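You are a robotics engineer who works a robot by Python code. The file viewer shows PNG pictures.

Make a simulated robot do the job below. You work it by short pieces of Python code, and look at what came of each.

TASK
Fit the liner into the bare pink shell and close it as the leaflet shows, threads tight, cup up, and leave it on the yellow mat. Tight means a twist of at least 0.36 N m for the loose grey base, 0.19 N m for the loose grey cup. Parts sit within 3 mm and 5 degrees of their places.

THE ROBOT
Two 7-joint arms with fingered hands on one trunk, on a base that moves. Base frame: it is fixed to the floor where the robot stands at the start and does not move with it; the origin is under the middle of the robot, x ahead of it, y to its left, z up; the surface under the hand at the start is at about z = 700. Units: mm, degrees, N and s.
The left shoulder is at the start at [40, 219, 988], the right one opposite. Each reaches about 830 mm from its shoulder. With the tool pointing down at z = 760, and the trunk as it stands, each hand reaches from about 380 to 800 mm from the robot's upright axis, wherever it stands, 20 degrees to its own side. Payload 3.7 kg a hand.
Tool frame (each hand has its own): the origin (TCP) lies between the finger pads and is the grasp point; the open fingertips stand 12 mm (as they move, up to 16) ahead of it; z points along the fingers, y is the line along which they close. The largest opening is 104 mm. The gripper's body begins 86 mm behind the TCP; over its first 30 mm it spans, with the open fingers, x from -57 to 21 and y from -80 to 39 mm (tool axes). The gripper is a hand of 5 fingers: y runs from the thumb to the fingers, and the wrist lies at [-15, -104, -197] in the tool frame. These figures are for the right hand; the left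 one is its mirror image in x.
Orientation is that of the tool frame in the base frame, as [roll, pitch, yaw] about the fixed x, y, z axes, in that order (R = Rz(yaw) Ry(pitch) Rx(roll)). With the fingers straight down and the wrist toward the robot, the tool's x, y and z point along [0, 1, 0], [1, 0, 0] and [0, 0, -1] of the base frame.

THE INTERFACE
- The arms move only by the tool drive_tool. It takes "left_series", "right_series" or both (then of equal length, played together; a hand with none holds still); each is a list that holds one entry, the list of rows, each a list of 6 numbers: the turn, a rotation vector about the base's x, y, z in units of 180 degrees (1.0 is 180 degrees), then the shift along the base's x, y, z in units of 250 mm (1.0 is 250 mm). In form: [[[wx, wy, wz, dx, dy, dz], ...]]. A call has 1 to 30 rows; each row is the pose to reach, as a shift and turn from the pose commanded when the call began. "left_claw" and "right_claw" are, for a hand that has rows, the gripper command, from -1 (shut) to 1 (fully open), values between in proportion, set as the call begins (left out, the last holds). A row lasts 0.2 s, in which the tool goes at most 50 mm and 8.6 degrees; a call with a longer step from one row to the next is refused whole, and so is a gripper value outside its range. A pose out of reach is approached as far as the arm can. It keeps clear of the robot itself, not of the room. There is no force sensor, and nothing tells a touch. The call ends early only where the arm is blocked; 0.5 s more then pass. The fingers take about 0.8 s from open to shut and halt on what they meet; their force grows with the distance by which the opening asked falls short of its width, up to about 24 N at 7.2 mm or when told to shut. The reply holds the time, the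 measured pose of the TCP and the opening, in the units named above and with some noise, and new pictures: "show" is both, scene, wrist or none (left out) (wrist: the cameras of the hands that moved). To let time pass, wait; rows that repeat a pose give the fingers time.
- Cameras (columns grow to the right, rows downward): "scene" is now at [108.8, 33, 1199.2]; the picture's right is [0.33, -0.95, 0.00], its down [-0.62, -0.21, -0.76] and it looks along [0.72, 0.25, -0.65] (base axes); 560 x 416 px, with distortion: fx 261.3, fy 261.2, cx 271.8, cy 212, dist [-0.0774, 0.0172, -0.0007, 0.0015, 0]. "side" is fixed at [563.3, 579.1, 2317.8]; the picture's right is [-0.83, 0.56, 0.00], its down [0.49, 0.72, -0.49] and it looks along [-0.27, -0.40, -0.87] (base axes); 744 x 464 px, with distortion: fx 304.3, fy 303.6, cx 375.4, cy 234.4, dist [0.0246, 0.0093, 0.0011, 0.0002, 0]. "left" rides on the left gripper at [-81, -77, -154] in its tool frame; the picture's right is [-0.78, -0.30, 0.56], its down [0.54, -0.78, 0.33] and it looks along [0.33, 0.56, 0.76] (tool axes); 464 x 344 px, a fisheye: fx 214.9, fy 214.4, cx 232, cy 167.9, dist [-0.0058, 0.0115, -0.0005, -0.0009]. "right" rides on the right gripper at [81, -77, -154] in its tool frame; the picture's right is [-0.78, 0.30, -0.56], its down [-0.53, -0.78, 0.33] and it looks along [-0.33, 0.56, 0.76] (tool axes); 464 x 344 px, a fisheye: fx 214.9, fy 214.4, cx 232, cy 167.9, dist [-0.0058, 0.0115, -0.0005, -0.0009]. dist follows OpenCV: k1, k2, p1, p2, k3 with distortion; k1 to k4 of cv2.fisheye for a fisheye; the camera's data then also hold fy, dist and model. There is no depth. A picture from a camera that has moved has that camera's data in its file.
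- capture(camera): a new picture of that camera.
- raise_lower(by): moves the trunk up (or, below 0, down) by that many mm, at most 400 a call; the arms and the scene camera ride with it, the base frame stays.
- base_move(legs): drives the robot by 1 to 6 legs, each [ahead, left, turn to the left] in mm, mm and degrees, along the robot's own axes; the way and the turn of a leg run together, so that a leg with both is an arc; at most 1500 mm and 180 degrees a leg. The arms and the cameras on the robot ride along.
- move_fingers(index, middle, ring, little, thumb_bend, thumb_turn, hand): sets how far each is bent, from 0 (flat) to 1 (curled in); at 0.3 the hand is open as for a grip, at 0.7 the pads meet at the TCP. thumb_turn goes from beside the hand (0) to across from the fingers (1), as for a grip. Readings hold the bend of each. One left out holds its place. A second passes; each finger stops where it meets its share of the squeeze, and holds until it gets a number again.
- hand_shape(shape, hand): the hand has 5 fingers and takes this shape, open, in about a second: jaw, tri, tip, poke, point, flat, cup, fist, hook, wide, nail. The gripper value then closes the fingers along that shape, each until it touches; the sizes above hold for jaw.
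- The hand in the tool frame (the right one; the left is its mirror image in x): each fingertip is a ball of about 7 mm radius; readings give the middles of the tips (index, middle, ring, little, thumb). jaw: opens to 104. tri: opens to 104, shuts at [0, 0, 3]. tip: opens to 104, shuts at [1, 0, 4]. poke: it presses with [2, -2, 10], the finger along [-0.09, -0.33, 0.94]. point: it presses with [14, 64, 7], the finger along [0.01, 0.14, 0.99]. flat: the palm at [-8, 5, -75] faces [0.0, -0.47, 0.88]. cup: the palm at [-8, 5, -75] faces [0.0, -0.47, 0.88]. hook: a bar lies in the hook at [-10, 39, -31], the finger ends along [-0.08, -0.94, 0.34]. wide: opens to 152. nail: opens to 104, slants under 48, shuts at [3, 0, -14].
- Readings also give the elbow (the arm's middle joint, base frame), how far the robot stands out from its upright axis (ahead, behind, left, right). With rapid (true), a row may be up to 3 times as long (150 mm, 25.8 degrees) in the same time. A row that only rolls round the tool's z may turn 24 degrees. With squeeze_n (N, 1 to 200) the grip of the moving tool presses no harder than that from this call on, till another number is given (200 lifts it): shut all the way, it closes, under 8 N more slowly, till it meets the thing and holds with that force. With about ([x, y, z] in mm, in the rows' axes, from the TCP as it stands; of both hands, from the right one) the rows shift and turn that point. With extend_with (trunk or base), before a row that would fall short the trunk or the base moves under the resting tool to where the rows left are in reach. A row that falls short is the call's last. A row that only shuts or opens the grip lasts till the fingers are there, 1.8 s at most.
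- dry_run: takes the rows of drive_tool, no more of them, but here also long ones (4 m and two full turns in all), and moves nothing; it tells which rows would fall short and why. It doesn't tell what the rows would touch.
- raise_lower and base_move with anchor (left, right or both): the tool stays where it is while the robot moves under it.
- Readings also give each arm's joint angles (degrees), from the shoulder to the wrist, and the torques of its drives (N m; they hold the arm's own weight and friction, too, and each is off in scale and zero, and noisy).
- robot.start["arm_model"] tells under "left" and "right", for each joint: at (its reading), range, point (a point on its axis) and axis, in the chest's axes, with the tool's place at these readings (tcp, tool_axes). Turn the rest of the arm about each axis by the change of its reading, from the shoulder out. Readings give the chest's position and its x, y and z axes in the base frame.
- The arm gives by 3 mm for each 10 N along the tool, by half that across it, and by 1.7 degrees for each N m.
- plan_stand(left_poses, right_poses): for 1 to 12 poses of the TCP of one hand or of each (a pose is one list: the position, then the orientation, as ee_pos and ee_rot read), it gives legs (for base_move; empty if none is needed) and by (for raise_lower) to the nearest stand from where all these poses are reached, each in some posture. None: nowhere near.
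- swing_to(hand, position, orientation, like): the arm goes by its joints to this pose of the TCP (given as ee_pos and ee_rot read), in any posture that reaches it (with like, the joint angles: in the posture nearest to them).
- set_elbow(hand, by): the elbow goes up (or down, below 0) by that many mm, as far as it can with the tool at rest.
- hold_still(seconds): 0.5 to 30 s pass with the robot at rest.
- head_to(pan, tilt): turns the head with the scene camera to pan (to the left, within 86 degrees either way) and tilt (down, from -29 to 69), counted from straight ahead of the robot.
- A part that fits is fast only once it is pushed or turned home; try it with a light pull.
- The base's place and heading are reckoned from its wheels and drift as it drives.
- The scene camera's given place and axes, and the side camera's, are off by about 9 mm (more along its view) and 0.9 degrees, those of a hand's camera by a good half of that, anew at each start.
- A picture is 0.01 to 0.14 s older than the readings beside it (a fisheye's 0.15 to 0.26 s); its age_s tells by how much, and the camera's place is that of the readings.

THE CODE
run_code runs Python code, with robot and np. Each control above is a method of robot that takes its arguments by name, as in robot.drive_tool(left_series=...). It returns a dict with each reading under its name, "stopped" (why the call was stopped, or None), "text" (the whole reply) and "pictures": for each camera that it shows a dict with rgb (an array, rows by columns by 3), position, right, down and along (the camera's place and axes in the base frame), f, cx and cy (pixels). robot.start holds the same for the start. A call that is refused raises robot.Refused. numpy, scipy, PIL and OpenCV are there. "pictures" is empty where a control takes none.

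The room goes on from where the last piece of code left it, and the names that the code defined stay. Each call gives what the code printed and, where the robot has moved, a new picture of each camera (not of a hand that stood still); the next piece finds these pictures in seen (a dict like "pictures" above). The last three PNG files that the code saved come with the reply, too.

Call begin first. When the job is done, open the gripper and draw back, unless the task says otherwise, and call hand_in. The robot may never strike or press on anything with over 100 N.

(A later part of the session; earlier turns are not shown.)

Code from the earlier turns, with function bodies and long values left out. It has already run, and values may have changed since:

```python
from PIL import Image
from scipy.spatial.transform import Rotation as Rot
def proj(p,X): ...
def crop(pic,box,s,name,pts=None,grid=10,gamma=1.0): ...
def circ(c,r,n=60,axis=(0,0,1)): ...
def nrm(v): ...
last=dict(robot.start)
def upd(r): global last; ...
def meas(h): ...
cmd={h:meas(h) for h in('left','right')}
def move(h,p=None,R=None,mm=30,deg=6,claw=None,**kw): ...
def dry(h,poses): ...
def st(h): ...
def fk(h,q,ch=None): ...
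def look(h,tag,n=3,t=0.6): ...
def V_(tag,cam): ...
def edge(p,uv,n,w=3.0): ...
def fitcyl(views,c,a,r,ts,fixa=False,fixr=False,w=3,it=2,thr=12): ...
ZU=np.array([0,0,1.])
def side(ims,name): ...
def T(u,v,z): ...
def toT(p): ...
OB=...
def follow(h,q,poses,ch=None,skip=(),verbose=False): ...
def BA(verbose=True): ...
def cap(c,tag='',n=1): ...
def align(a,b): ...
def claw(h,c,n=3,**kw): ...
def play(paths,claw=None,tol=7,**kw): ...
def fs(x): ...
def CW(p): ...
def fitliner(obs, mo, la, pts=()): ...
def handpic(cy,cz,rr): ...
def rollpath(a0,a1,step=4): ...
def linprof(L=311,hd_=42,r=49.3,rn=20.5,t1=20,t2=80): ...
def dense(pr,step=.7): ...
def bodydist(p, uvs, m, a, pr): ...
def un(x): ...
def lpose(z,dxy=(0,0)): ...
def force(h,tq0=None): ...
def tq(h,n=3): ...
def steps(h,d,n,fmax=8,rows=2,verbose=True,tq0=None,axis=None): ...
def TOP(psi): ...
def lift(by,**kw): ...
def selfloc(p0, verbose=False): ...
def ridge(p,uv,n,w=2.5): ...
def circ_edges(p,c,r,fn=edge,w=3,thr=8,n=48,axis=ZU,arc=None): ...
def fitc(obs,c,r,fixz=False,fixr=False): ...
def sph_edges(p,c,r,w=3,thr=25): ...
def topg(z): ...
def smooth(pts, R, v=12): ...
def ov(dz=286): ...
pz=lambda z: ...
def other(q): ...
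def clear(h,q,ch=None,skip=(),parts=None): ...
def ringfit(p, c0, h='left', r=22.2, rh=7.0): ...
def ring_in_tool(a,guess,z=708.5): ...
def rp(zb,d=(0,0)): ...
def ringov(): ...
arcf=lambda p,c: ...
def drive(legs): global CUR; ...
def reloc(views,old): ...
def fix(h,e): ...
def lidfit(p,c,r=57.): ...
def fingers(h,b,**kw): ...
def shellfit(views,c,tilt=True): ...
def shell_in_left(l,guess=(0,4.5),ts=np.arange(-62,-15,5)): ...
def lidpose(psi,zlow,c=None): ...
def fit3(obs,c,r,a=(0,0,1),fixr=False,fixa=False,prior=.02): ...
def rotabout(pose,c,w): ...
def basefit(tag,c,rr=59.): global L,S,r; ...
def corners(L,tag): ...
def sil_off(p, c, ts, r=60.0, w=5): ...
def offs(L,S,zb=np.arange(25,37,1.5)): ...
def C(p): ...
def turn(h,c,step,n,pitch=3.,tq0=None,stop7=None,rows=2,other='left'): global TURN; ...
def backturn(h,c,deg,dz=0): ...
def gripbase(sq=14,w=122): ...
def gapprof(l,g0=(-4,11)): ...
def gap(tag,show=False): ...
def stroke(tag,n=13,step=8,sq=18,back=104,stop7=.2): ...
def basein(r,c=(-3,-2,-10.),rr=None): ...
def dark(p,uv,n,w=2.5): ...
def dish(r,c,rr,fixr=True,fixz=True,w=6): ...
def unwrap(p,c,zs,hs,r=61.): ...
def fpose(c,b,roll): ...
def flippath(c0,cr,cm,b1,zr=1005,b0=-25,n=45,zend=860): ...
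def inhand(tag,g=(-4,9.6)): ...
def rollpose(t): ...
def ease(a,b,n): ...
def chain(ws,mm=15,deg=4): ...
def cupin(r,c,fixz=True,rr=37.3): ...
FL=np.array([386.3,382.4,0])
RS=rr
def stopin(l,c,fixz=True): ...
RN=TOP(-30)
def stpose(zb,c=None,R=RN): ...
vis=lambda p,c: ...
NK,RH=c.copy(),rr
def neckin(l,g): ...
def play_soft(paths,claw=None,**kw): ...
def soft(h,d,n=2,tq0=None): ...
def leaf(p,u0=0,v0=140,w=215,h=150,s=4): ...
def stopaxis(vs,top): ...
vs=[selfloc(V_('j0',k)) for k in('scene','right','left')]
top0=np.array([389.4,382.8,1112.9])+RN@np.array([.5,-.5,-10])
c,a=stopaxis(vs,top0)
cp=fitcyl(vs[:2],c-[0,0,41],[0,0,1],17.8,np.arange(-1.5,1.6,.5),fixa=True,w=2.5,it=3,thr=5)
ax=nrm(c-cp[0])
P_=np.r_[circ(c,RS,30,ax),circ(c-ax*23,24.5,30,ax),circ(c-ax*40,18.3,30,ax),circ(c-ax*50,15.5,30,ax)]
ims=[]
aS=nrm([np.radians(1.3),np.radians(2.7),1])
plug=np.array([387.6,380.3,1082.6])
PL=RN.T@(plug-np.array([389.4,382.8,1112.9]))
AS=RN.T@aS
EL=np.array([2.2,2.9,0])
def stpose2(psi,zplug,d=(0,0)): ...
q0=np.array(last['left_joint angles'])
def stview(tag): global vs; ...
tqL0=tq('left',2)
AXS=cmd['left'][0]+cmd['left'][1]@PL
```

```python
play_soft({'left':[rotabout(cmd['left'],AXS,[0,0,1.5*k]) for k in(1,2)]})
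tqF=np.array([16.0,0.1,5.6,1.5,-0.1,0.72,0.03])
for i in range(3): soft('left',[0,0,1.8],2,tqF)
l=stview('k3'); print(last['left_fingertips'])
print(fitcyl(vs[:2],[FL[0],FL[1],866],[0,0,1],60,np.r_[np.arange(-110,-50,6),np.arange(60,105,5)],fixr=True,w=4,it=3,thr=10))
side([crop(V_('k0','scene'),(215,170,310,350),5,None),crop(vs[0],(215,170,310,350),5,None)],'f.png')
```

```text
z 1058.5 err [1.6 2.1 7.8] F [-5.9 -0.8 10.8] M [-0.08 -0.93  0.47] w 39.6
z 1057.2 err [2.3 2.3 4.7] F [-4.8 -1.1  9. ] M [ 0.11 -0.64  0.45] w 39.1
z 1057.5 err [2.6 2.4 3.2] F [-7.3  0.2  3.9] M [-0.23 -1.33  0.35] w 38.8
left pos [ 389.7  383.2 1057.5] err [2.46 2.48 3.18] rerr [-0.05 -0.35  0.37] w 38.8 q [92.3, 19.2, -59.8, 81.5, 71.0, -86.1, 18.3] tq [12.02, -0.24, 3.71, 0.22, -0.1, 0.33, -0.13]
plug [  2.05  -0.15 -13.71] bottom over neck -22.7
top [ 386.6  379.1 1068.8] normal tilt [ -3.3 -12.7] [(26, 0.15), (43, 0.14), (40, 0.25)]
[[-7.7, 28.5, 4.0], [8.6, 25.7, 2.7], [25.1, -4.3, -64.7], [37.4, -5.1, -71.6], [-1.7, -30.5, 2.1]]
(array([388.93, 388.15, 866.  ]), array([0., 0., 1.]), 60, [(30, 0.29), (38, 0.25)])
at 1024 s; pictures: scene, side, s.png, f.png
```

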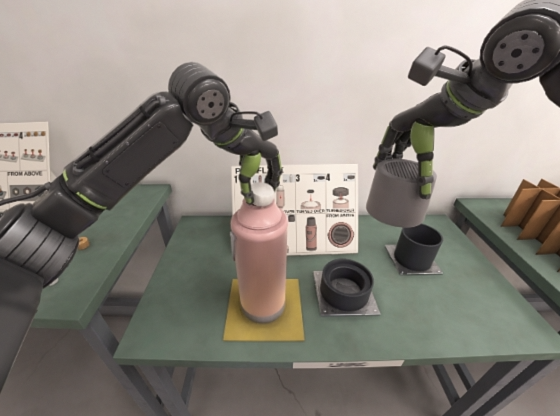

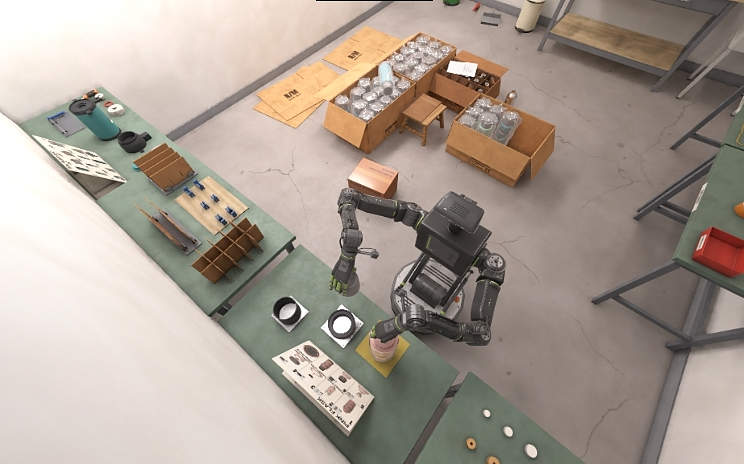

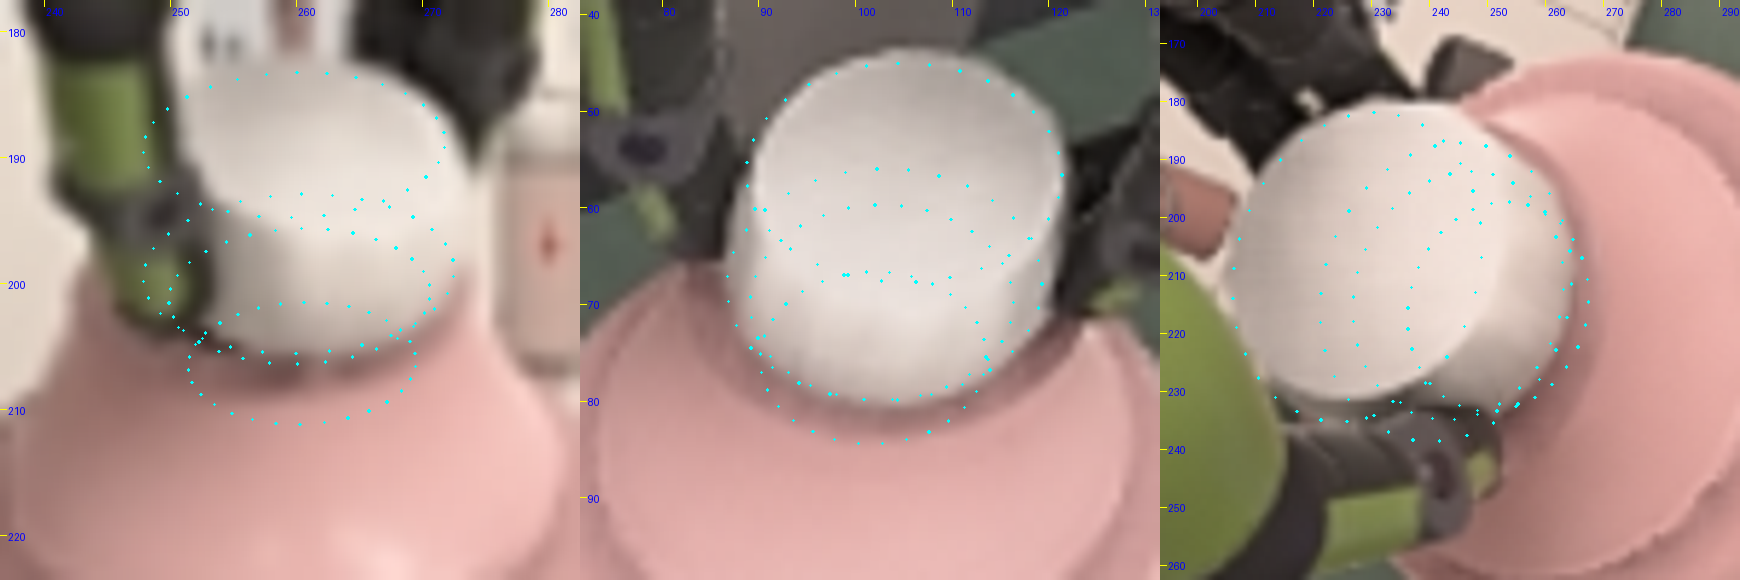

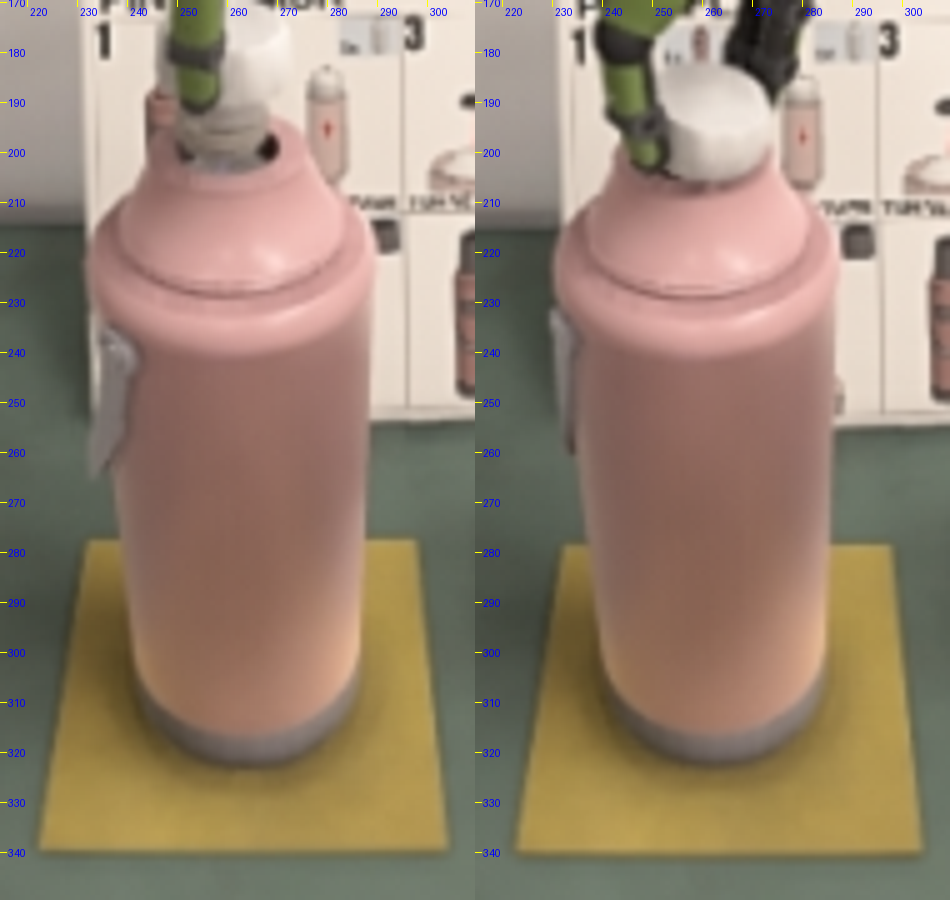

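```python
FL=np.array([388.9,388.1,0]); NK=np.array([389.1,388.1,1040.8])
A_=nrm([-.25,-.97,0]); axS=nrm([np.sin(np.radians(-3.3)),np.sin(np.radians(-12.8)),1])
pm,Rm=meas('left'); ringW=np.array([386.6,379.1,1068.8])-40*axS; PL=Rm.T@(ringW-pm); AS=Rm.T@axS; print(ringW,PL,AS)
soft('left',[0,0,1.2],2,tqF); soft('left',A_*2.0,3,tqF)
w=np.cross(axS,ZU); w=np.degrees(w/np.linalg.norm(w)*np.arccos(axS[2]))
for i in range(8):
    c=cmd['left'][0]+cmd['left'][1]@PL; P_=[]
    for k in(1,2):
        p,R=rotabout(cmd['left'],c,w/8*k/2); P_.append((p-[0,0,.35*k/2],R))
    play_soft({'left':P_}); pm,Rm=meas('left'); print(i,'ring',(pm+Rm@PL-NK).round(1),'err',(pm-cmd['left'][0]).round(1),last['left_joint torques'],last['left_width'])
    if (pm-cmd['left'][0])[2]>8: break
l=stview('k4')
print(fitcyl(vs[:2],[FL[0],FL[1],866],[0,0,1],60,np.r_[np.arange(-110,-50,6),np.arange(60,105,5)],fixr=True,w=4,it=3,thr=10))
```

```text
[ 388.84  387.74 1029.81] [ 2.45 -2.95 27.81] [-0.17  0.04 -0.98]
z 1057.6 err [1.9 2.6 2.1] F [-0.8 -0.3  6. ] M [ 0.15 -0.35  0.09] w 38.9
z 1059.4 err [-0.4  3.1  3.9] F [-4.5  2.3  4.2] M [-0.28 -1.3   0.12] w 38.9
0 ring [-2.4 -0.9 -9.2] err [0.9 3.8 4.1] [12.2, -1.97, 3.6, 0.73, 0.62, 0.0, 0.2] 38.9
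1 ring [-2.  -0.8 -9.7] err [1.3 3.8 4. ] [11.8, -1.26, 3.84, 0.42, 0.25, 0.43, 0.1] 38.9
2 ring [-2.2 -1.2 -9.8] err [1.1 3.4 4.2] [11.93, -0.21, 3.8, 0.78, 0.04, 0.24, 0.1] 38.9
3 ring [-1.8 -2.8 -9.8] err [1.4 1.8 4.6] [12.61, 0.18, 4.38, 0.67, -0.01, 0.37, 0.13] 38.8
4 ring [-1.6 -3.2 -9.9] err [1.6 1.3 4.8] [11.88, 0.67, 3.6, 0.25, -0.28, 0.2, 0.05] 38.0
5 ring [ -1.4  -0.6 -14.3] err [2.  4.1 0.8] [16.17, -0.22, 6.57, 1.65, 0.12, 0.98, 0.14] 37.4
6 ring [ -1.7  -0.5 -16.3] err [ 1.8  4.3 -0.9] [16.74, -0.68, 6.62, 1.21, 0.24, 0.82, 0.02] 37.4
7 ring [ -1.9   0.  -16.6] err [ 1.5  4.7 -0.9] [15.83, -0.07, 6.24, 1.68, 0.16, 0.92, 0.06] 37.4
left pos [ 389.8  389.4 1052.1] err [ 1.48  4.54 -0.85] rerr [ 0.11  0.1  -0.04] w 37.4 q [87.7, 21.5, -54.1, 78.5, 78.0, -83.3, 17.1] tq [16.28, -0.62, 6.06, 1.35, 0.13, 0.84, 0.06]
plug [ -1.92  -0.16 -16.61] bottom over neck -25.6
top [ 386.9  385.8 1063.8] normal tilt [-0.3  2.5] [(28, 0.19), (45, 0.15), (30, 0.41)]
(array([387.15, 385.59, 866.  ]), array([-0.,  0.,  1.]), 60, [(32, 0.29), (38, 0.2)])
at 1032 s; pictures: scene, left, side, s.png
```

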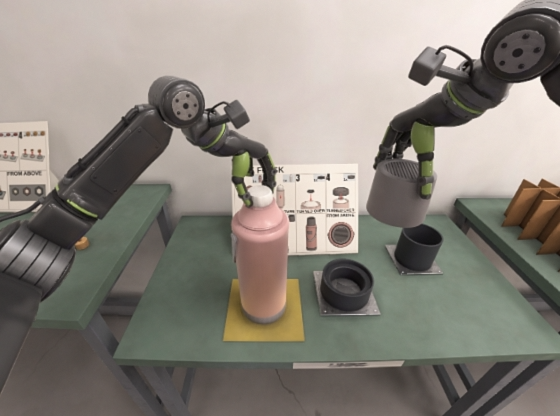

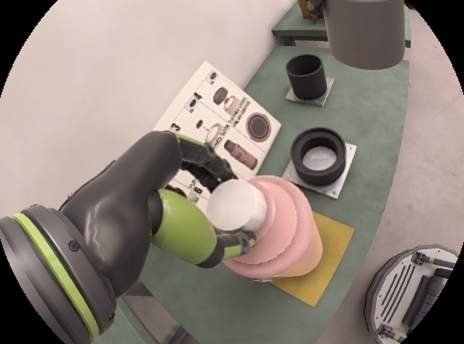

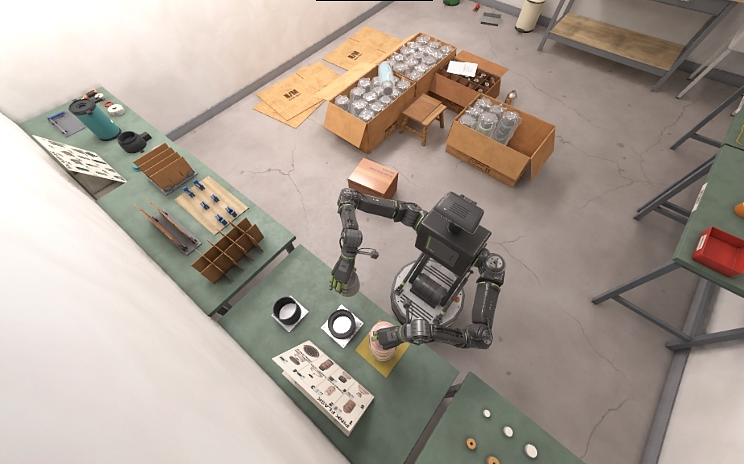

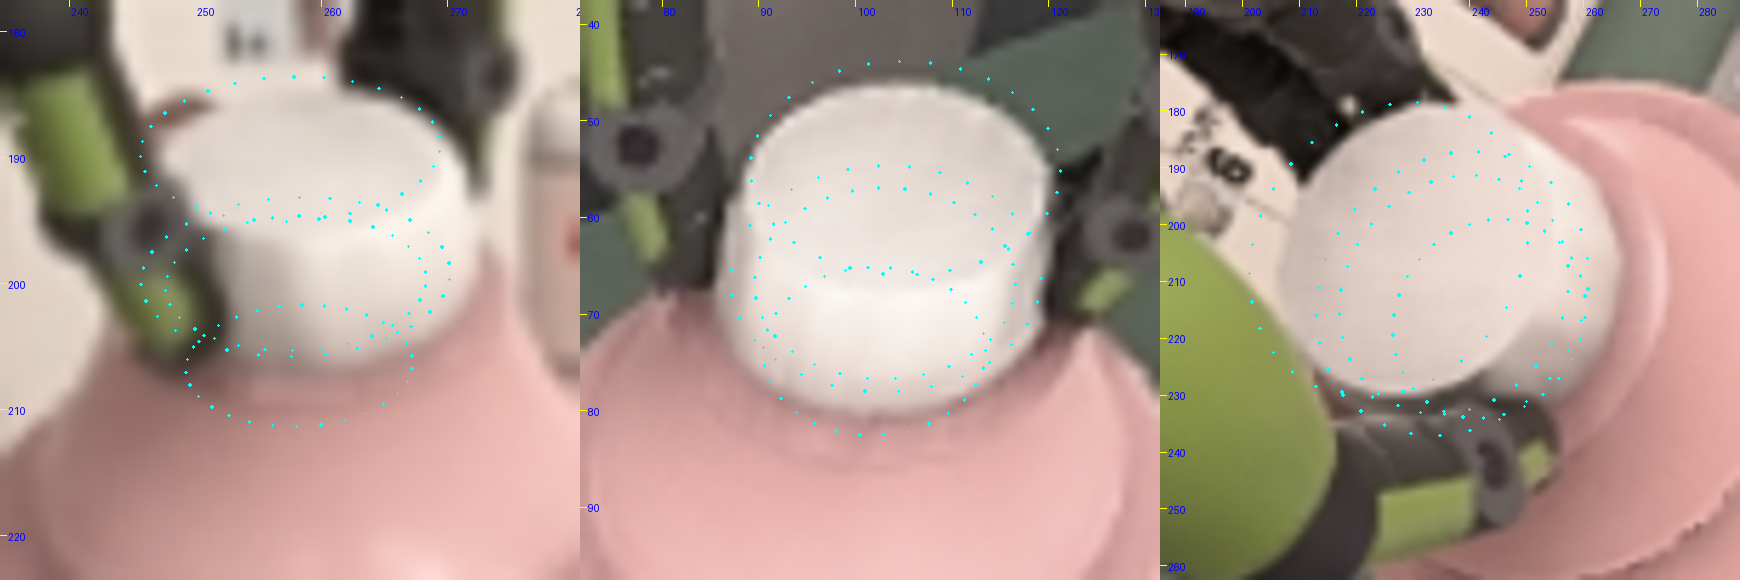

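```python
FL=np.array([387.1,385.6,0]); NK=np.array([387.0,385.7,1040.8])
tqF=tq('left',2)
for i in range(10):
    F=soft('left',[0,0,-1.5],2,tqF)
    if F[2]>14: break
n_=i+1
l=stview('k5'); Image.open('s.png').save('s0.png')
for i in range(n_+5):
    F=soft('left',[0,0,1.5 if i<n_ else 1.],2,tqF)
    if F[2]<-4.5: break
l=stview('k6')
```

```text
z 1051.9 err [1.7 4.6 0.4] F [ 0.5 -0.9  2.8] M [0.29 0.23 0.11] w 37.4
z 1053.0 err [2.4 2.8 3. ] F [1.8 0.5 5. ] M [ 0.18  0.37 -0.14] w 37.4
z 1052.8 err [2.3 2.7 4.3] F [2.4 0.3 6.5] M [ 0.24  0.39 -0.09] w 37.7
z 1052.5 err [2.6 2.8 5.5] F [-2.5  1.1  8. ] M [ 0.01 -0.42  0.11] w 37.7
z 1051.7 err [0.8 2.6 6.2] F [ 2.6  0.8 10.9] M [ 0.23  0.32 -0.23] w 38.0
z 1051.6 err [0.5 2.8 7.6] F [ 3.  -0.2 12. ] M [ 0.22  0.2  -0.13] w 38.0
z 1051.5 err [0.6 2.7 9. ] F [ 1.5 -0.1 12.8] M [ 0.14 -0.17 -0.02] w 38.0
z 1051.4 err [ 0.5  2.5 10.4] F [ 4.   1.  17.3] M [ 0.3   0.57 -0.26] w 38.2
left pos [ 388.8  387.5 1051.4] err [ 0.48  2.64 10.45] rerr [ 0.07 -1.06  0.05] w 38.2 q [87.0, 21.8, -54.0, 79.5, 77.3, -82.4, 17.3] tq [7.94, -1.4, 0.0, 0.62, 0.46, -1.22, -0.02]
plug [ -0.26   0.32 -17.36] bottom over neck -26.4
top [ 386.3  384.2 1063.6] normal tilt [0.8 1.8] [(30, 0.26), (42, 0.3), (43, 0.33)]
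z 1051.4 err [0.7 2.7 8.9] F [-0.8 -0.3 13.1] M [-0.01 -0.54  0.19] w 38.2
z 1051.5 err [0.9 2.6 7.5] F [-3.2  1.2 10. ] M [-0.18 -0.79  0.17] w 37.7
z 1051.5 err [0.9 2.7 6. ] F [ 0.2 -1.1  9.8] M [ 0.26 -0.07  0.08] w 38.3
z 1051.6 err [1.1 2.5 4.6] F [-1.8  1.4  8. ] M [-0.15 -0.35 -0.06] w 37.9
z 1052.7 err [0.9 2.7 4.2] F [-1.1 -0.3  6. ] M [ 0.11 -0.03 -0.04] w 38.0
z 1052.8 err [0.5 3.1 2.8] F [ 2.  -2.1  4.1] M [ 0.17  0.29 -0.13] w 38.0
z 1052.8 err [0.5 3.  1.3] F [-2.2 -0.3  1. ] M [-0.28 -0.62 -0.  ] w 37.9
z 1052.1 err [ 2.9  3.  -0.9] F [ 3.1 -2.5  0.3] M [ 0.34  0.61 -0.2 ] w 38.0
z 1052.8 err [ 1.4  5.3 -1.2] F [ 3.4 -1.7 -2.2] M [ 0.25  0.67 -0.29] w 38.0
z 1053.2 err [ 1.5  5.2 -1.8] F [-1.5  0.3 -7.6] M [-0.29 -0.31 -0.03] w 37.9
left pos [ 389.8  389.6 1053.7] err [ 1.48  4.74 -1.25] rerr [ 0.2   0.06 -0.04] w 37.9 q [87.7, 21.3, -54.0, 78.6, 77.8, -83.6, 17.2] tq [19.5, 0.26, 9.18, 2.1, 0.11, 1.8, 0.16]
plug [  0.2    2.49 -15.02] bottom over neck -24.0
top [ 387.7  385.5 1063.2] normal tilt [1.5 2.2] [(30, 0.29), (46, 0.22), (43, 0.35)]
at 1044 s; pictures: scene, side, s0.png, s.png
```

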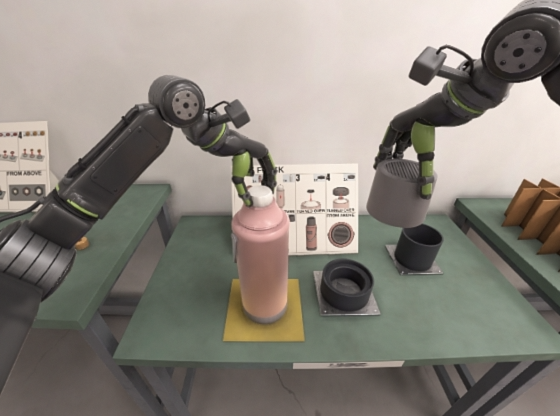

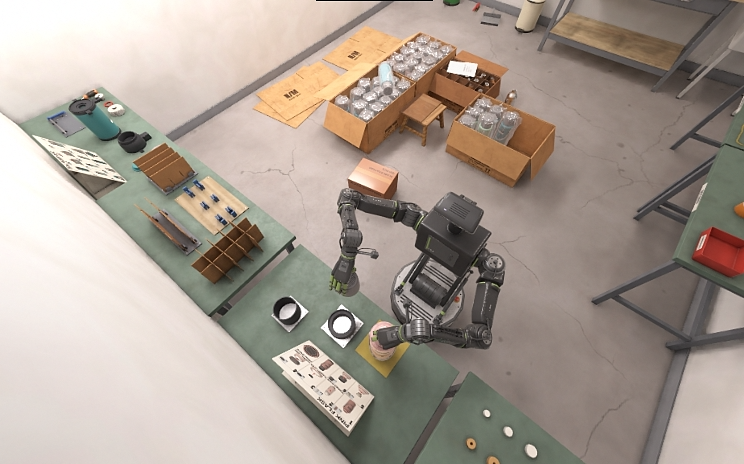

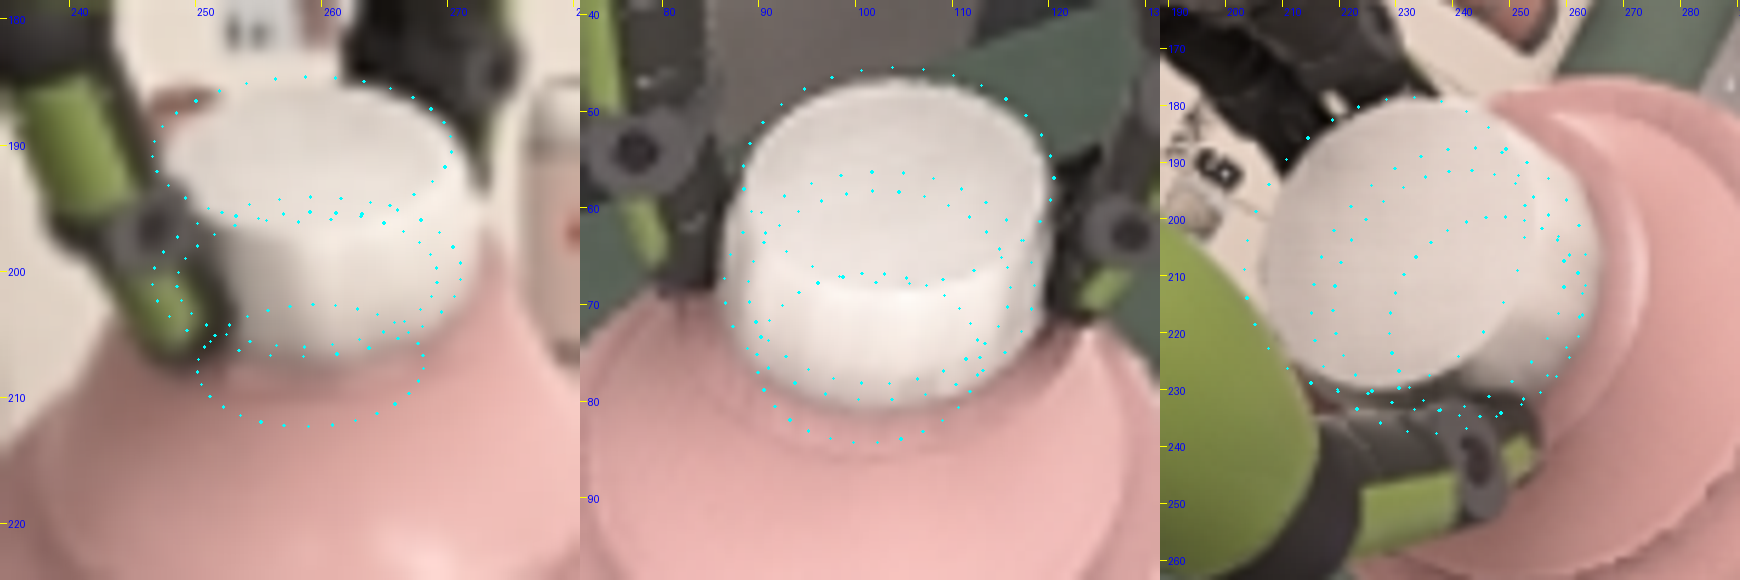

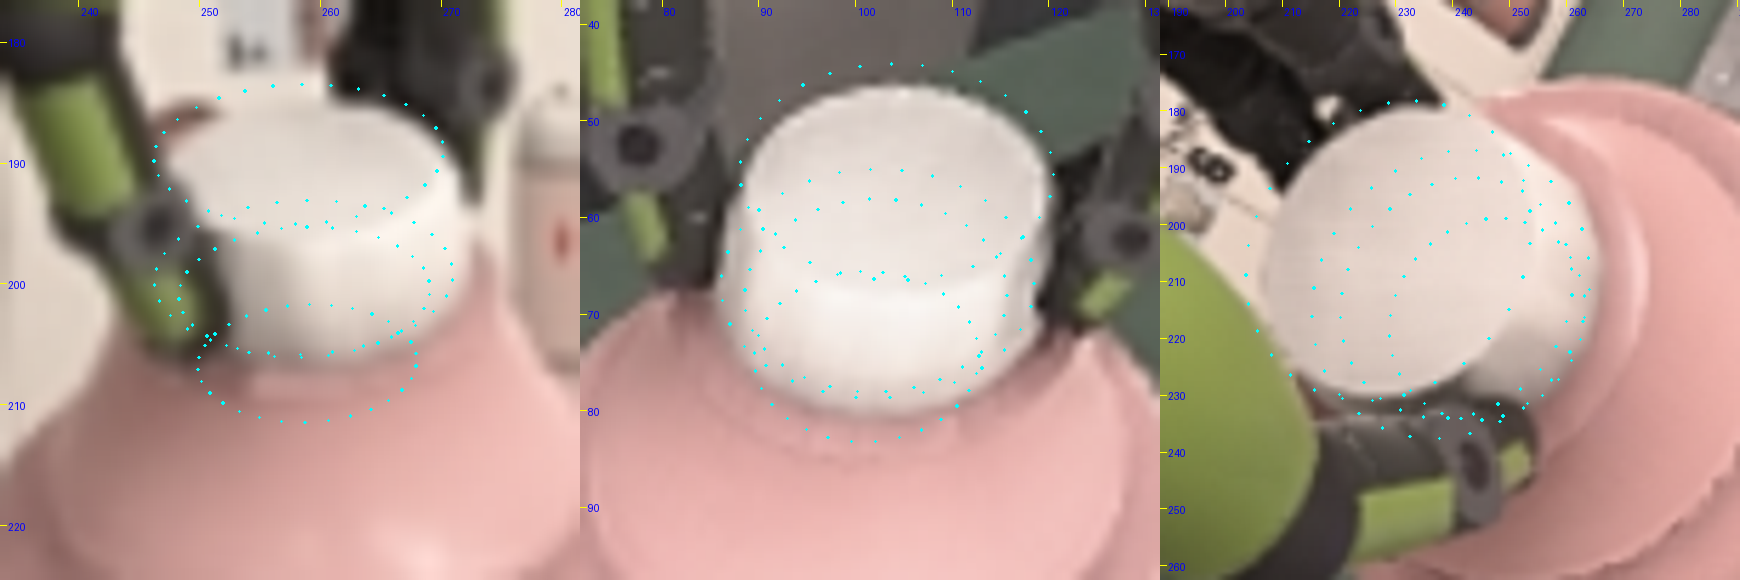

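```python
soft('left',[0,0,-2.],2,tqF)
claw('left',50/52-1,n=3,squeeze_n=8); claw('left',80/52-1,n=3)
move('left',cmd['left'][0]+[0,0,25],mm=5); move('left',cmd['left'][0]+[0,0,55],TOP(-30),mm=10,deg=3)
l=look('left','m0',4); s=cap('scene','m0',4); r=cap('right','m0',4); vs=[selfloc(s),selfloc(r),selfloc(l)]
c,a=stopaxis(vs,[387,385.5,1063.5])
fit=fitcyl(vs,[FL[0],FL[1],866],[0,0,1],60,np.r_[np.arange(-110,-50,6),np.arange(60,105,5)],fixr=True,w=4,it=3,thr=10); print(fit)
ims=[]
for p in vs:
    u,v=proj(p,NK+[0,0,-15])[0]; w=int(80*p['f']/np.linalg.norm(p['position']-NK)); ims.append(crop(p,(int(u)-w,int(v)-w,int(u)+w,int(v)+w),290/w,None))
side(ims,'s.png')
```

```text
z 1052.2 err [ 1.5  1.5 -0.8] F [-1.6 -1.  -2.9] M [-0.08 -0.3   0.14] w 37.9
left w 50.8 tips [[-8.0, 33.1, 3.9], [9.2, 31.8, 2.6], [25.5, -6.1, -55.9], [36.3, -7.6, -62.5], [-0.4, -32.5, 2.8]] bend [0.5, 0.51, 0.95, 0.96, 0.5, 1.0]
left w 78.1 tips [[-7.6, 47.0, 4.2], [8.2, 47.7, 4.5], [24.9, -7.2, -55.1], [36.3, -7.6, -62.5], [-0.4, -47.7, 3.3]] bend [0.39, 0.39, 0.95, 0.96, 0.4, 0.99]
left pos [ 390.8  387.7 1134.2] err [2.48 2.84 1.25] rerr [0.12 0.07 0.  ] w 78.1 q [101.6, 15.1, -58.3, 71.3, 73.1, -92.9, 23.3] tq [15.6, 0.36, 5.66, 0.44, -0.29, 0.74, 0.01]
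top [ 388.1  380.9 1062.1] normal tilt [ 0.2 -2. ] [(29, 0.12), (37, 0.15), (39, 0.18)]
(array([387.8 , 381.58, 866.  ]), array([-0., -0.,  1.]), 60, [(31, 0.26), (38, 0.18), (38, 0.17)])
at 1051 s; pictures: scene, left, side, s.png
```

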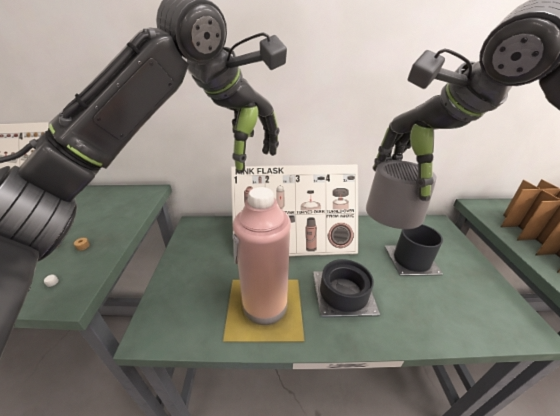

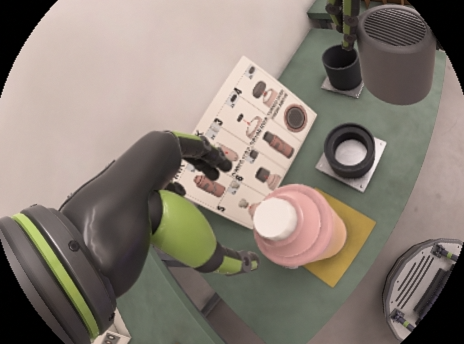

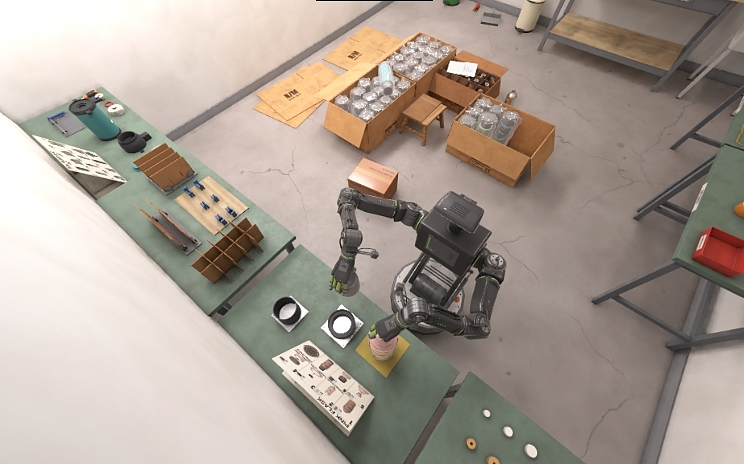

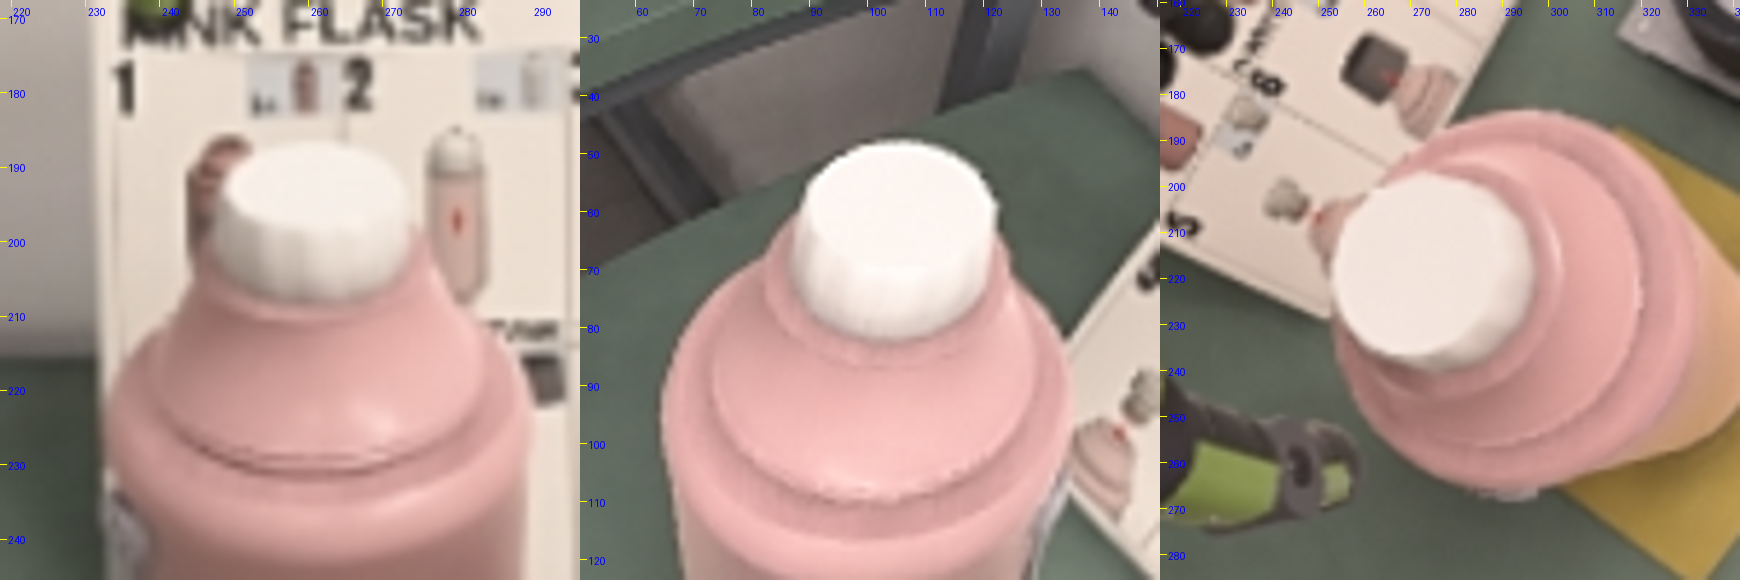

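```python
FL=np.array([387.9,381.4,0]); OB['flask']=(FL.copy(),75,1063)
c=np.array([FL[0],FL[1],1003.]); rr=45.
for it in range(3):
    c,rr,rep=fitc([(p,circ_edges(p,c,rr,dark if p['cam']=='scene' else edge,3,4,arc=arcf(p,c))) for p in vs[1:]],c,rr); print(c,rr,rep)
zs=np.arange(1000,760,-.5)
side([unwrap(vs[0],FL,zs,np.arange(100,290,.5),63),unwrap(vs[1],FL,zs,np.arange(190,380,.5),63),unwrap(selfloc(V_('h0','left')),[386.3,382.4],zs,np.arange(-20,180,.5),63)],'u.png')
q0=np.array(last['left_joint angles']); tf=toT(FL); print(tf)
FC=np.array([0,-3.5,9.])
for b in(-20,-35,-50):
  for z in (850,):
    g=fpose(FL+[0,0,z],b,180); pre=(g[0]+g[1]@np.array([0,0,-100.]),g[1]); print(b,toT(pre[0]))
    ws=[cmd['left'],(T(540,440,1130),TOP(-10)),(T(540,460,950),TOP(-10)),(T(470,460,930),fpose([0,0,0],-20,250)[1]),(T(385,440,900),fpose([0,0,0],b,190)[1]),(pre[0]+T(-15,0,0),g[1]),pre]
    q,mm,cl,Q=follow('left',q0,chain(ws)); print(b,z,q,round(mm,1),cl)
    if q is not None: q,mm,cl,Q=follow('left',q,chain([pre,g]),skip=('flask',)); print('   ',q,mm,cl,toT(fk('left',q)[2][3]))
```

```text
[ 387.02  381.16 1006.79] 46.40618000202256 [(14, 0.34), (12, 0.58)]
[ 386.16  382.86 1008.96] 47.031139637646156 [(11, 0.42), (12, 0.35)]
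[ 385.04  382.22 1009.83] 47.45086438655555 [(10, 0.79), (12, 0.7)]
[482.46 251.32   0.  ]
-20 [379.25 216.11 850.  ]
-20 850 [ 27.55  21.1  -75.61 117.62 -51.08 -62.43 -13.58] 7.5 (7, 'fing', 'flask')
    [ 36.02  23.85 -69.74 106.05 -43.27 -50.48  -7.58] 27.67834589727319 (45, 'cam', 'table') [144.23 558.67 850.03]
-35 [373.65 244.02 850.  ]
-35 850 [ 25.86  36.57 -70.42 124.05 -46.59 -40.31  -9.23] 11.4 (32, 'fing', 'flask')
    [ 35.95  32.59 -66.74 107.52 -40.47 -29.31  -4.77] 22.007689892557792 (40, 'cam', 'table') [132.62 602.87 867.17]
-50 [375.47 272.43 850.  ]
-50 850 [  -0.47   29.1   -28.31  122.36 -118.     18.61   55.61] 18.0 (54, 'cam', 'flask')
    [  18.23   24.07  -34.7   103.65 -107.83   17.99   50.06] 24.031222294054473 (37, 'cam', 'table') [ 71.08 566.54 812.58]
at 1051 s; pictures: u.png
```

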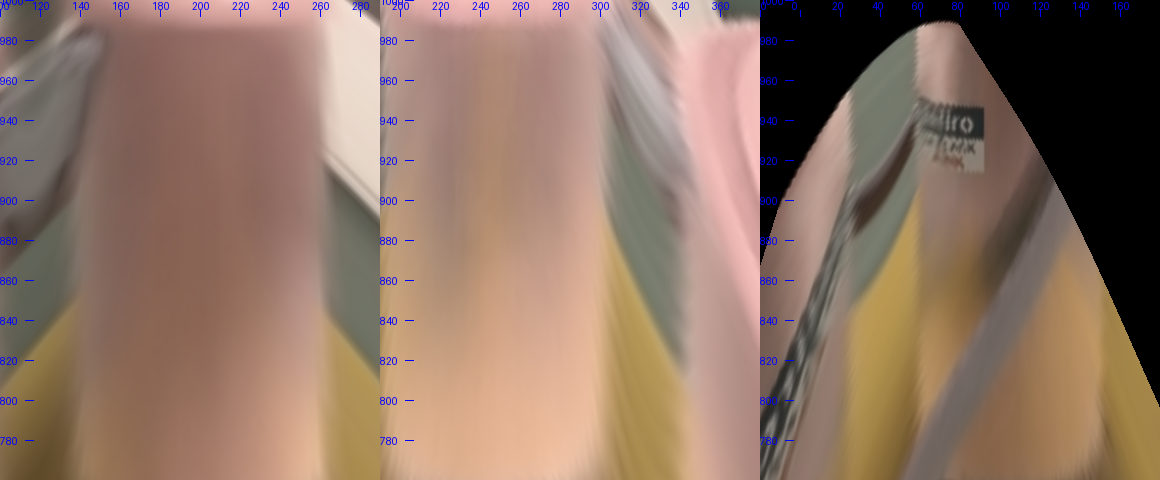

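```python
b=-33; gL=fpose(FL+[0,0,845],b,180); preL=(gL[0]+gL[1]@np.array([0,0,-100.]),gL[1])
ws=[cmd['left'],(T(540,440,1130),TOP(-10)),(T(540,460,950),TOP(-10)),(T(470,460,930),fpose([0,0,0],-20,250)[1]),(T(378,440,895),fpose([0,0,0],b,190)[1]),(preL[0]+T(-15,0,0),gL[1]),preL]
q,mm,cl,Q=follow('left',q0,chain(ws)); print(q,mm,cl)
ok=play({'left':chain(ws[:3],22,5)}); upd(robot.hand_shape(shape='wide',hand='left')); st('left')
ok=ok and play({'left':chain(ws[2:4],18,4)}); st('left')
ok=ok and play({'left':chain(ws[3:5],18,4)}); st('left')
if ok: print(dry('left',chain([cmd['left'],ws[5],gL],50,10))[:300]); print(follow('left',np.array(last['left_joint angles']),chain([cmd['left'],ws[5],preL]))[:3])
```

```text
[ 24.46  34.21 -70.14 122.89 -47.93 -42.31 -10.21] 10.657368937780262 (32, 'fing', 'flask')
left pos [384.6 600.6 951.2] err [2.69 2.82 1.2 ] rerr [-0.  0.  0.] w 150.1 q [80.1, 41.2, -61.0, 82.2, 62.7, -77.4, 25.6] tq [15.45, 1.09, 6.72, 1.6, -0.41, 0.84, 0.04]
left pos [316.6 578.7 931. ] err [1.63 1.39 1.  ] rerr [-0.39  0.21  0.07] w 151.3 q [30.9, 65.9, -43.8, 121.2, -18.8, -25.7, 65.8] tq [9.05, 6.75, 6.78, 2.42, -0.41, 0.19, 0.04]
left pos [234.5 533.4 896. ] err [1.66 2.11 1.  ] rerr [-0.09  0.06 -0.1 ] w 151.3 q [11.0, 74.8, -44.2, 132.1, -64.4, -23.5, 43.1] tq [5.39, 8.54, 5.74, 3.73, -0.29, -0.51, 0.19]
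every row is in reach
left fingertips at the last pose, as now bent (base frame): [[399.0, 295.0, 838.0], [399.0, 295.0, 856.0], [396.0, 294.0, 872.0], [375.0, 291.0, 891.0], [338.0, 451.0, 845.0]]
(array([ 25.52,  34.11, -70.92, 122.94, -47.29, -43.06, -10.22]), np.float64(10.471854419540392), (32, 'fing', 'flask'))
at 1064 s; pictures: scene, left, side
```

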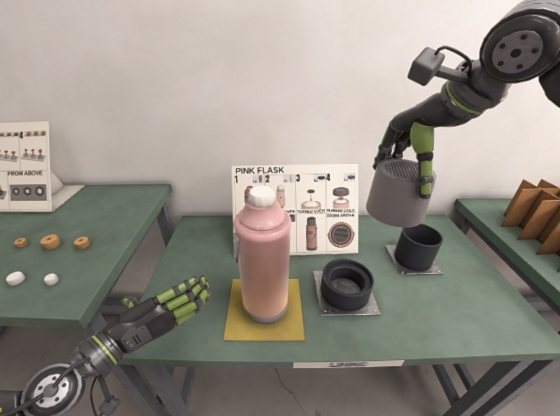

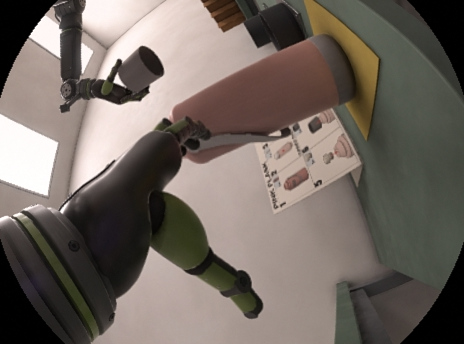

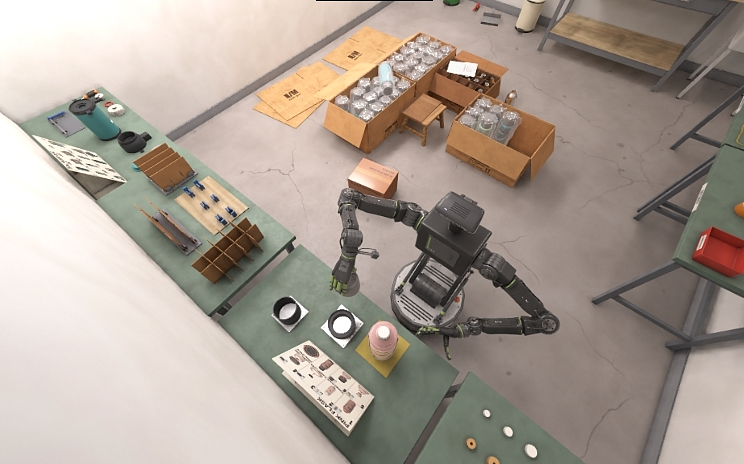

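```python
lc=cap('left','n0',4); sc=cap('scene','n0',4); rc=cap('right','n0',4); cupPose=meas('right')
ok=play({'left':chain([cmd['left'],ws[5],preL],16,4)}); st('left')
R=gL[1]; move('left',gL[0]+R@np.array([0,0,-40.]),mm=10)
l=look('left','n1',3); pm,Rm=meas('left'); g=Rm.T@(FL+[0,0,pm[2]]-pm); print(g)
c=shell_in_left(l,g[1:],ts=np.arange(-95,-14,6)); print(c); c=c[0]
move('left',cmd['left'][0]+R@np.array([0,c[1]+2.5,c[2]-5.5]),mm=5)
l2=look('left','n2',3); c=shell_in_left(l2,(-2.5,5.5),ts=np.arange(-95,-14,6)); print(c); s=cap('scene','n2',3)
side([crop(l2,(100,40,440,344),2.6,None,grid=50),crop(s,(190,170,330,360),4.2,None)],'l.png')
```

```text
left pos [289.  341.1 846.9] err [1.61 2.03 1.9 ] rerr [-0.05 -0.09  0.1 ] w 151.3 q [26.5, 34.6, -71.4, 123.3, -46.8, -43.5, -9.8] tq [7.26, 1.46, 4.46, 5.86, -0.82, 0.25, 0.2]
left pos [348.2 362.7 846.4] err [4.79 2.13 1.4 ] rerr [-0.05 -0.09  0.  ] w 151.3 q [33.2, 33.1, -69.3, 113.6, -42.7, -36.9, -6.1] tq [9.37, 1.2, 5.13, 5.11, -0.66, 0.15, 0.13]
[-0.04 -3.23 43.76]
(array([ 0.  , -2.48, 45.34]), array([1., 0., 0.]), 60, [(26, 0.27)])
left pos [383.4 376.2 845.5] err [2.79 1.37 0.5 ] rerr [-0.05 -0.09  0.  ] w 151.3 q [36.3, 31.3, -67.5, 106.8, -41.2, -32.1, -4.5] tq [10.34, 1.13, 5.56, 4.8, -0.56, 0.11, 0.14]
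(array([ 0.  , -2.62,  7.96]), array([1., 0., 0.]), 60, [(26, 0.05)])
at 1073 s; pictures: scene, left, side, l.png
```

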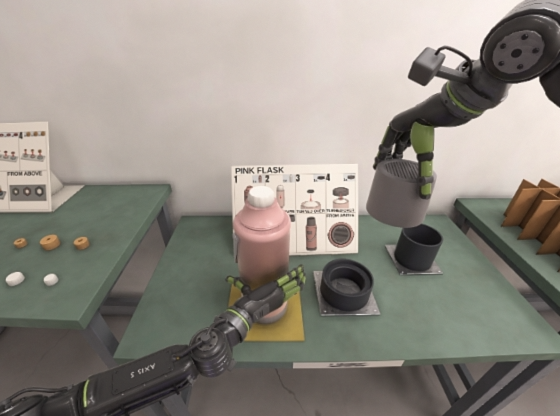

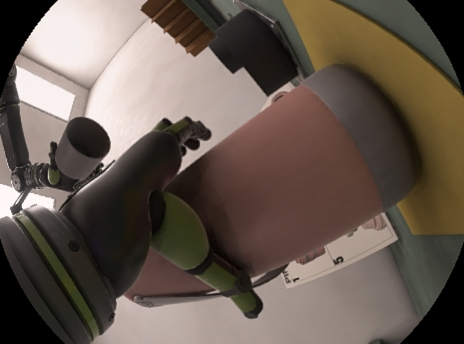

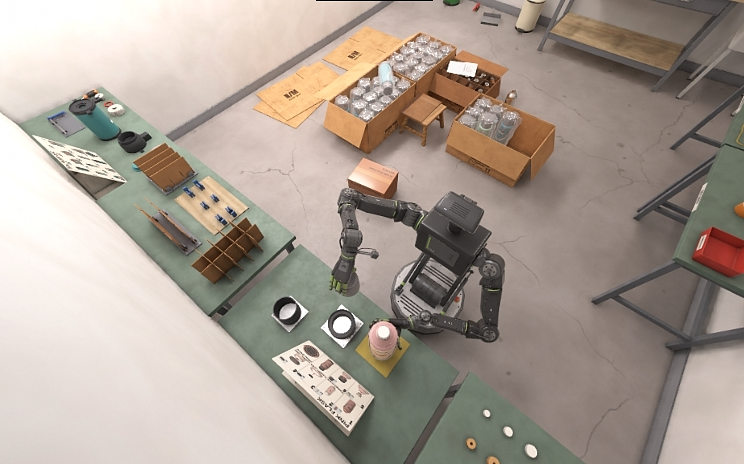

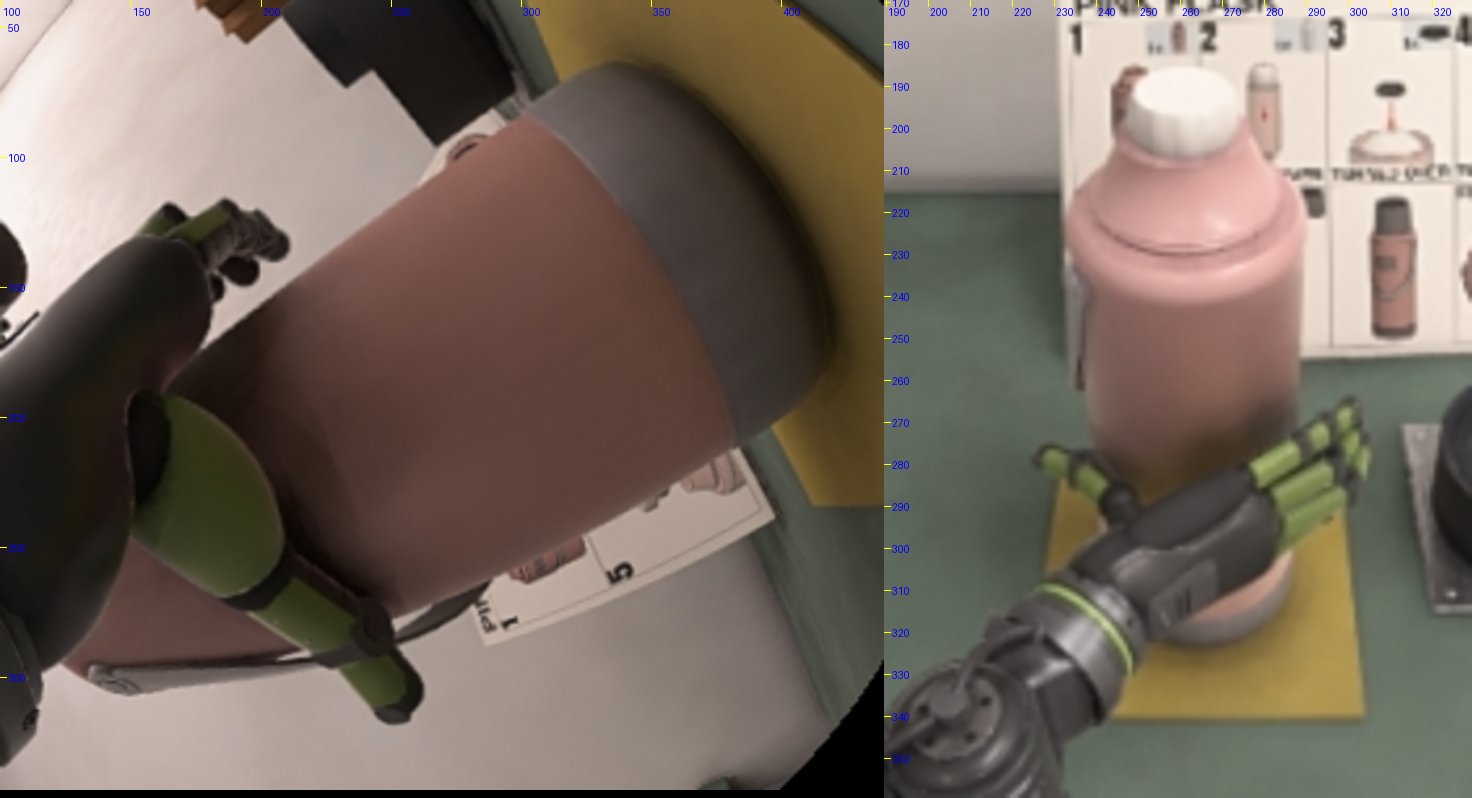

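```python
claw('left',130/76-1,n=5,squeeze_n=7)
claw('left',-1,n=7); claw('left',-1,n=4,squeeze_n=16)
l=look('left','n3',3); print(shell_in_left(l,(-3,10),ts=np.arange(-50,-14,4)),last['left_fingertips']); s=cap('scene','n3',4); r=cap('right','n3',4)
def flaskfit(vs):
    np.set_printoptions(precision=3,suppress=True)
    f=fitcyl(vs,[FL[0],FL[1],866],[0,0,1],60,np.r_[np.arange(-120,-60,6),np.arange(50,105,5)],fixr=True,w=4,it=3,thr=10); print('flask',f)
    np.set_printoptions(precision=2,suppress=True); return f
vs=[selfloc(s),selfloc(r),CW(l)]; f=flaskfit(vs); c,a=stopaxis(vs[:2],f[0]+f[1]*197)
```

```text
left w 129.2 tips [[-6.0, 70.9, -5.5], [10.8, 72.0, -4.0], [27.8, 72.5, -7.3], [42.8, 68.0, -26.9], [-0.2, -71.5, -6.8]] bend [0.23, 0.23, 0.21, 0.15, 0.0, 1.0]
left w 116.2 tips [[-6.1, 62.1, 0.7], [11.2, 62.5, 2.3], [27.1, 61.0, -1.0], [43.4, 59.5, -20.6], [0.0, -65.5, -2.2]] bend [0.29, 0.28, 0.29, 0.29, 0.1, 0.97]
left w 114.1 tips [[-5.6, 61.9, 0.2], [11.1, 63.2, 2.0], [27.6, 62.4, -0.8], [43.1, 57.2, -18.8], [-0.3, -64.2, -1.4]] bend [0.3, 0.28, 0.29, 0.31, 0.21, 0.97]
left pos [382.5 376.6 845.4] err [1.89 1.77 0.4 ] rerr [0.19 0.06 0.1 ] w 113.0 q [36.4, 31.3, -67.7, 106.8, -40.9, -32.4, -4.8] tq [10.67, 0.44, 5.6, 4.61, -0.52, 0.36, 0.23]
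(array([ 0.  , -8.56,  4.28]), array([1., 0., 0.]), 60, [(15, 0.08)]) [[-6.2, 62.4, 1.0], [10.6, 61.3, 2.3], [27.6, 62.4, -0.8], [43.2, 59.5, -20.4], [-0.3, -64.2, -1.4]]
flask (array([388.678, 382.588, 866.002]), array([0.026, 0.004, 1.   ]), 60, [(31, 0.52), (33, 0.52), (20, 0.2)])
top [ 391.4  381.6 1061.8] normal tilt [ 0.6 -4.2] [(29, 0.13), (43, 0.13)]
at 1079 s; pictures: scene, left, side
```

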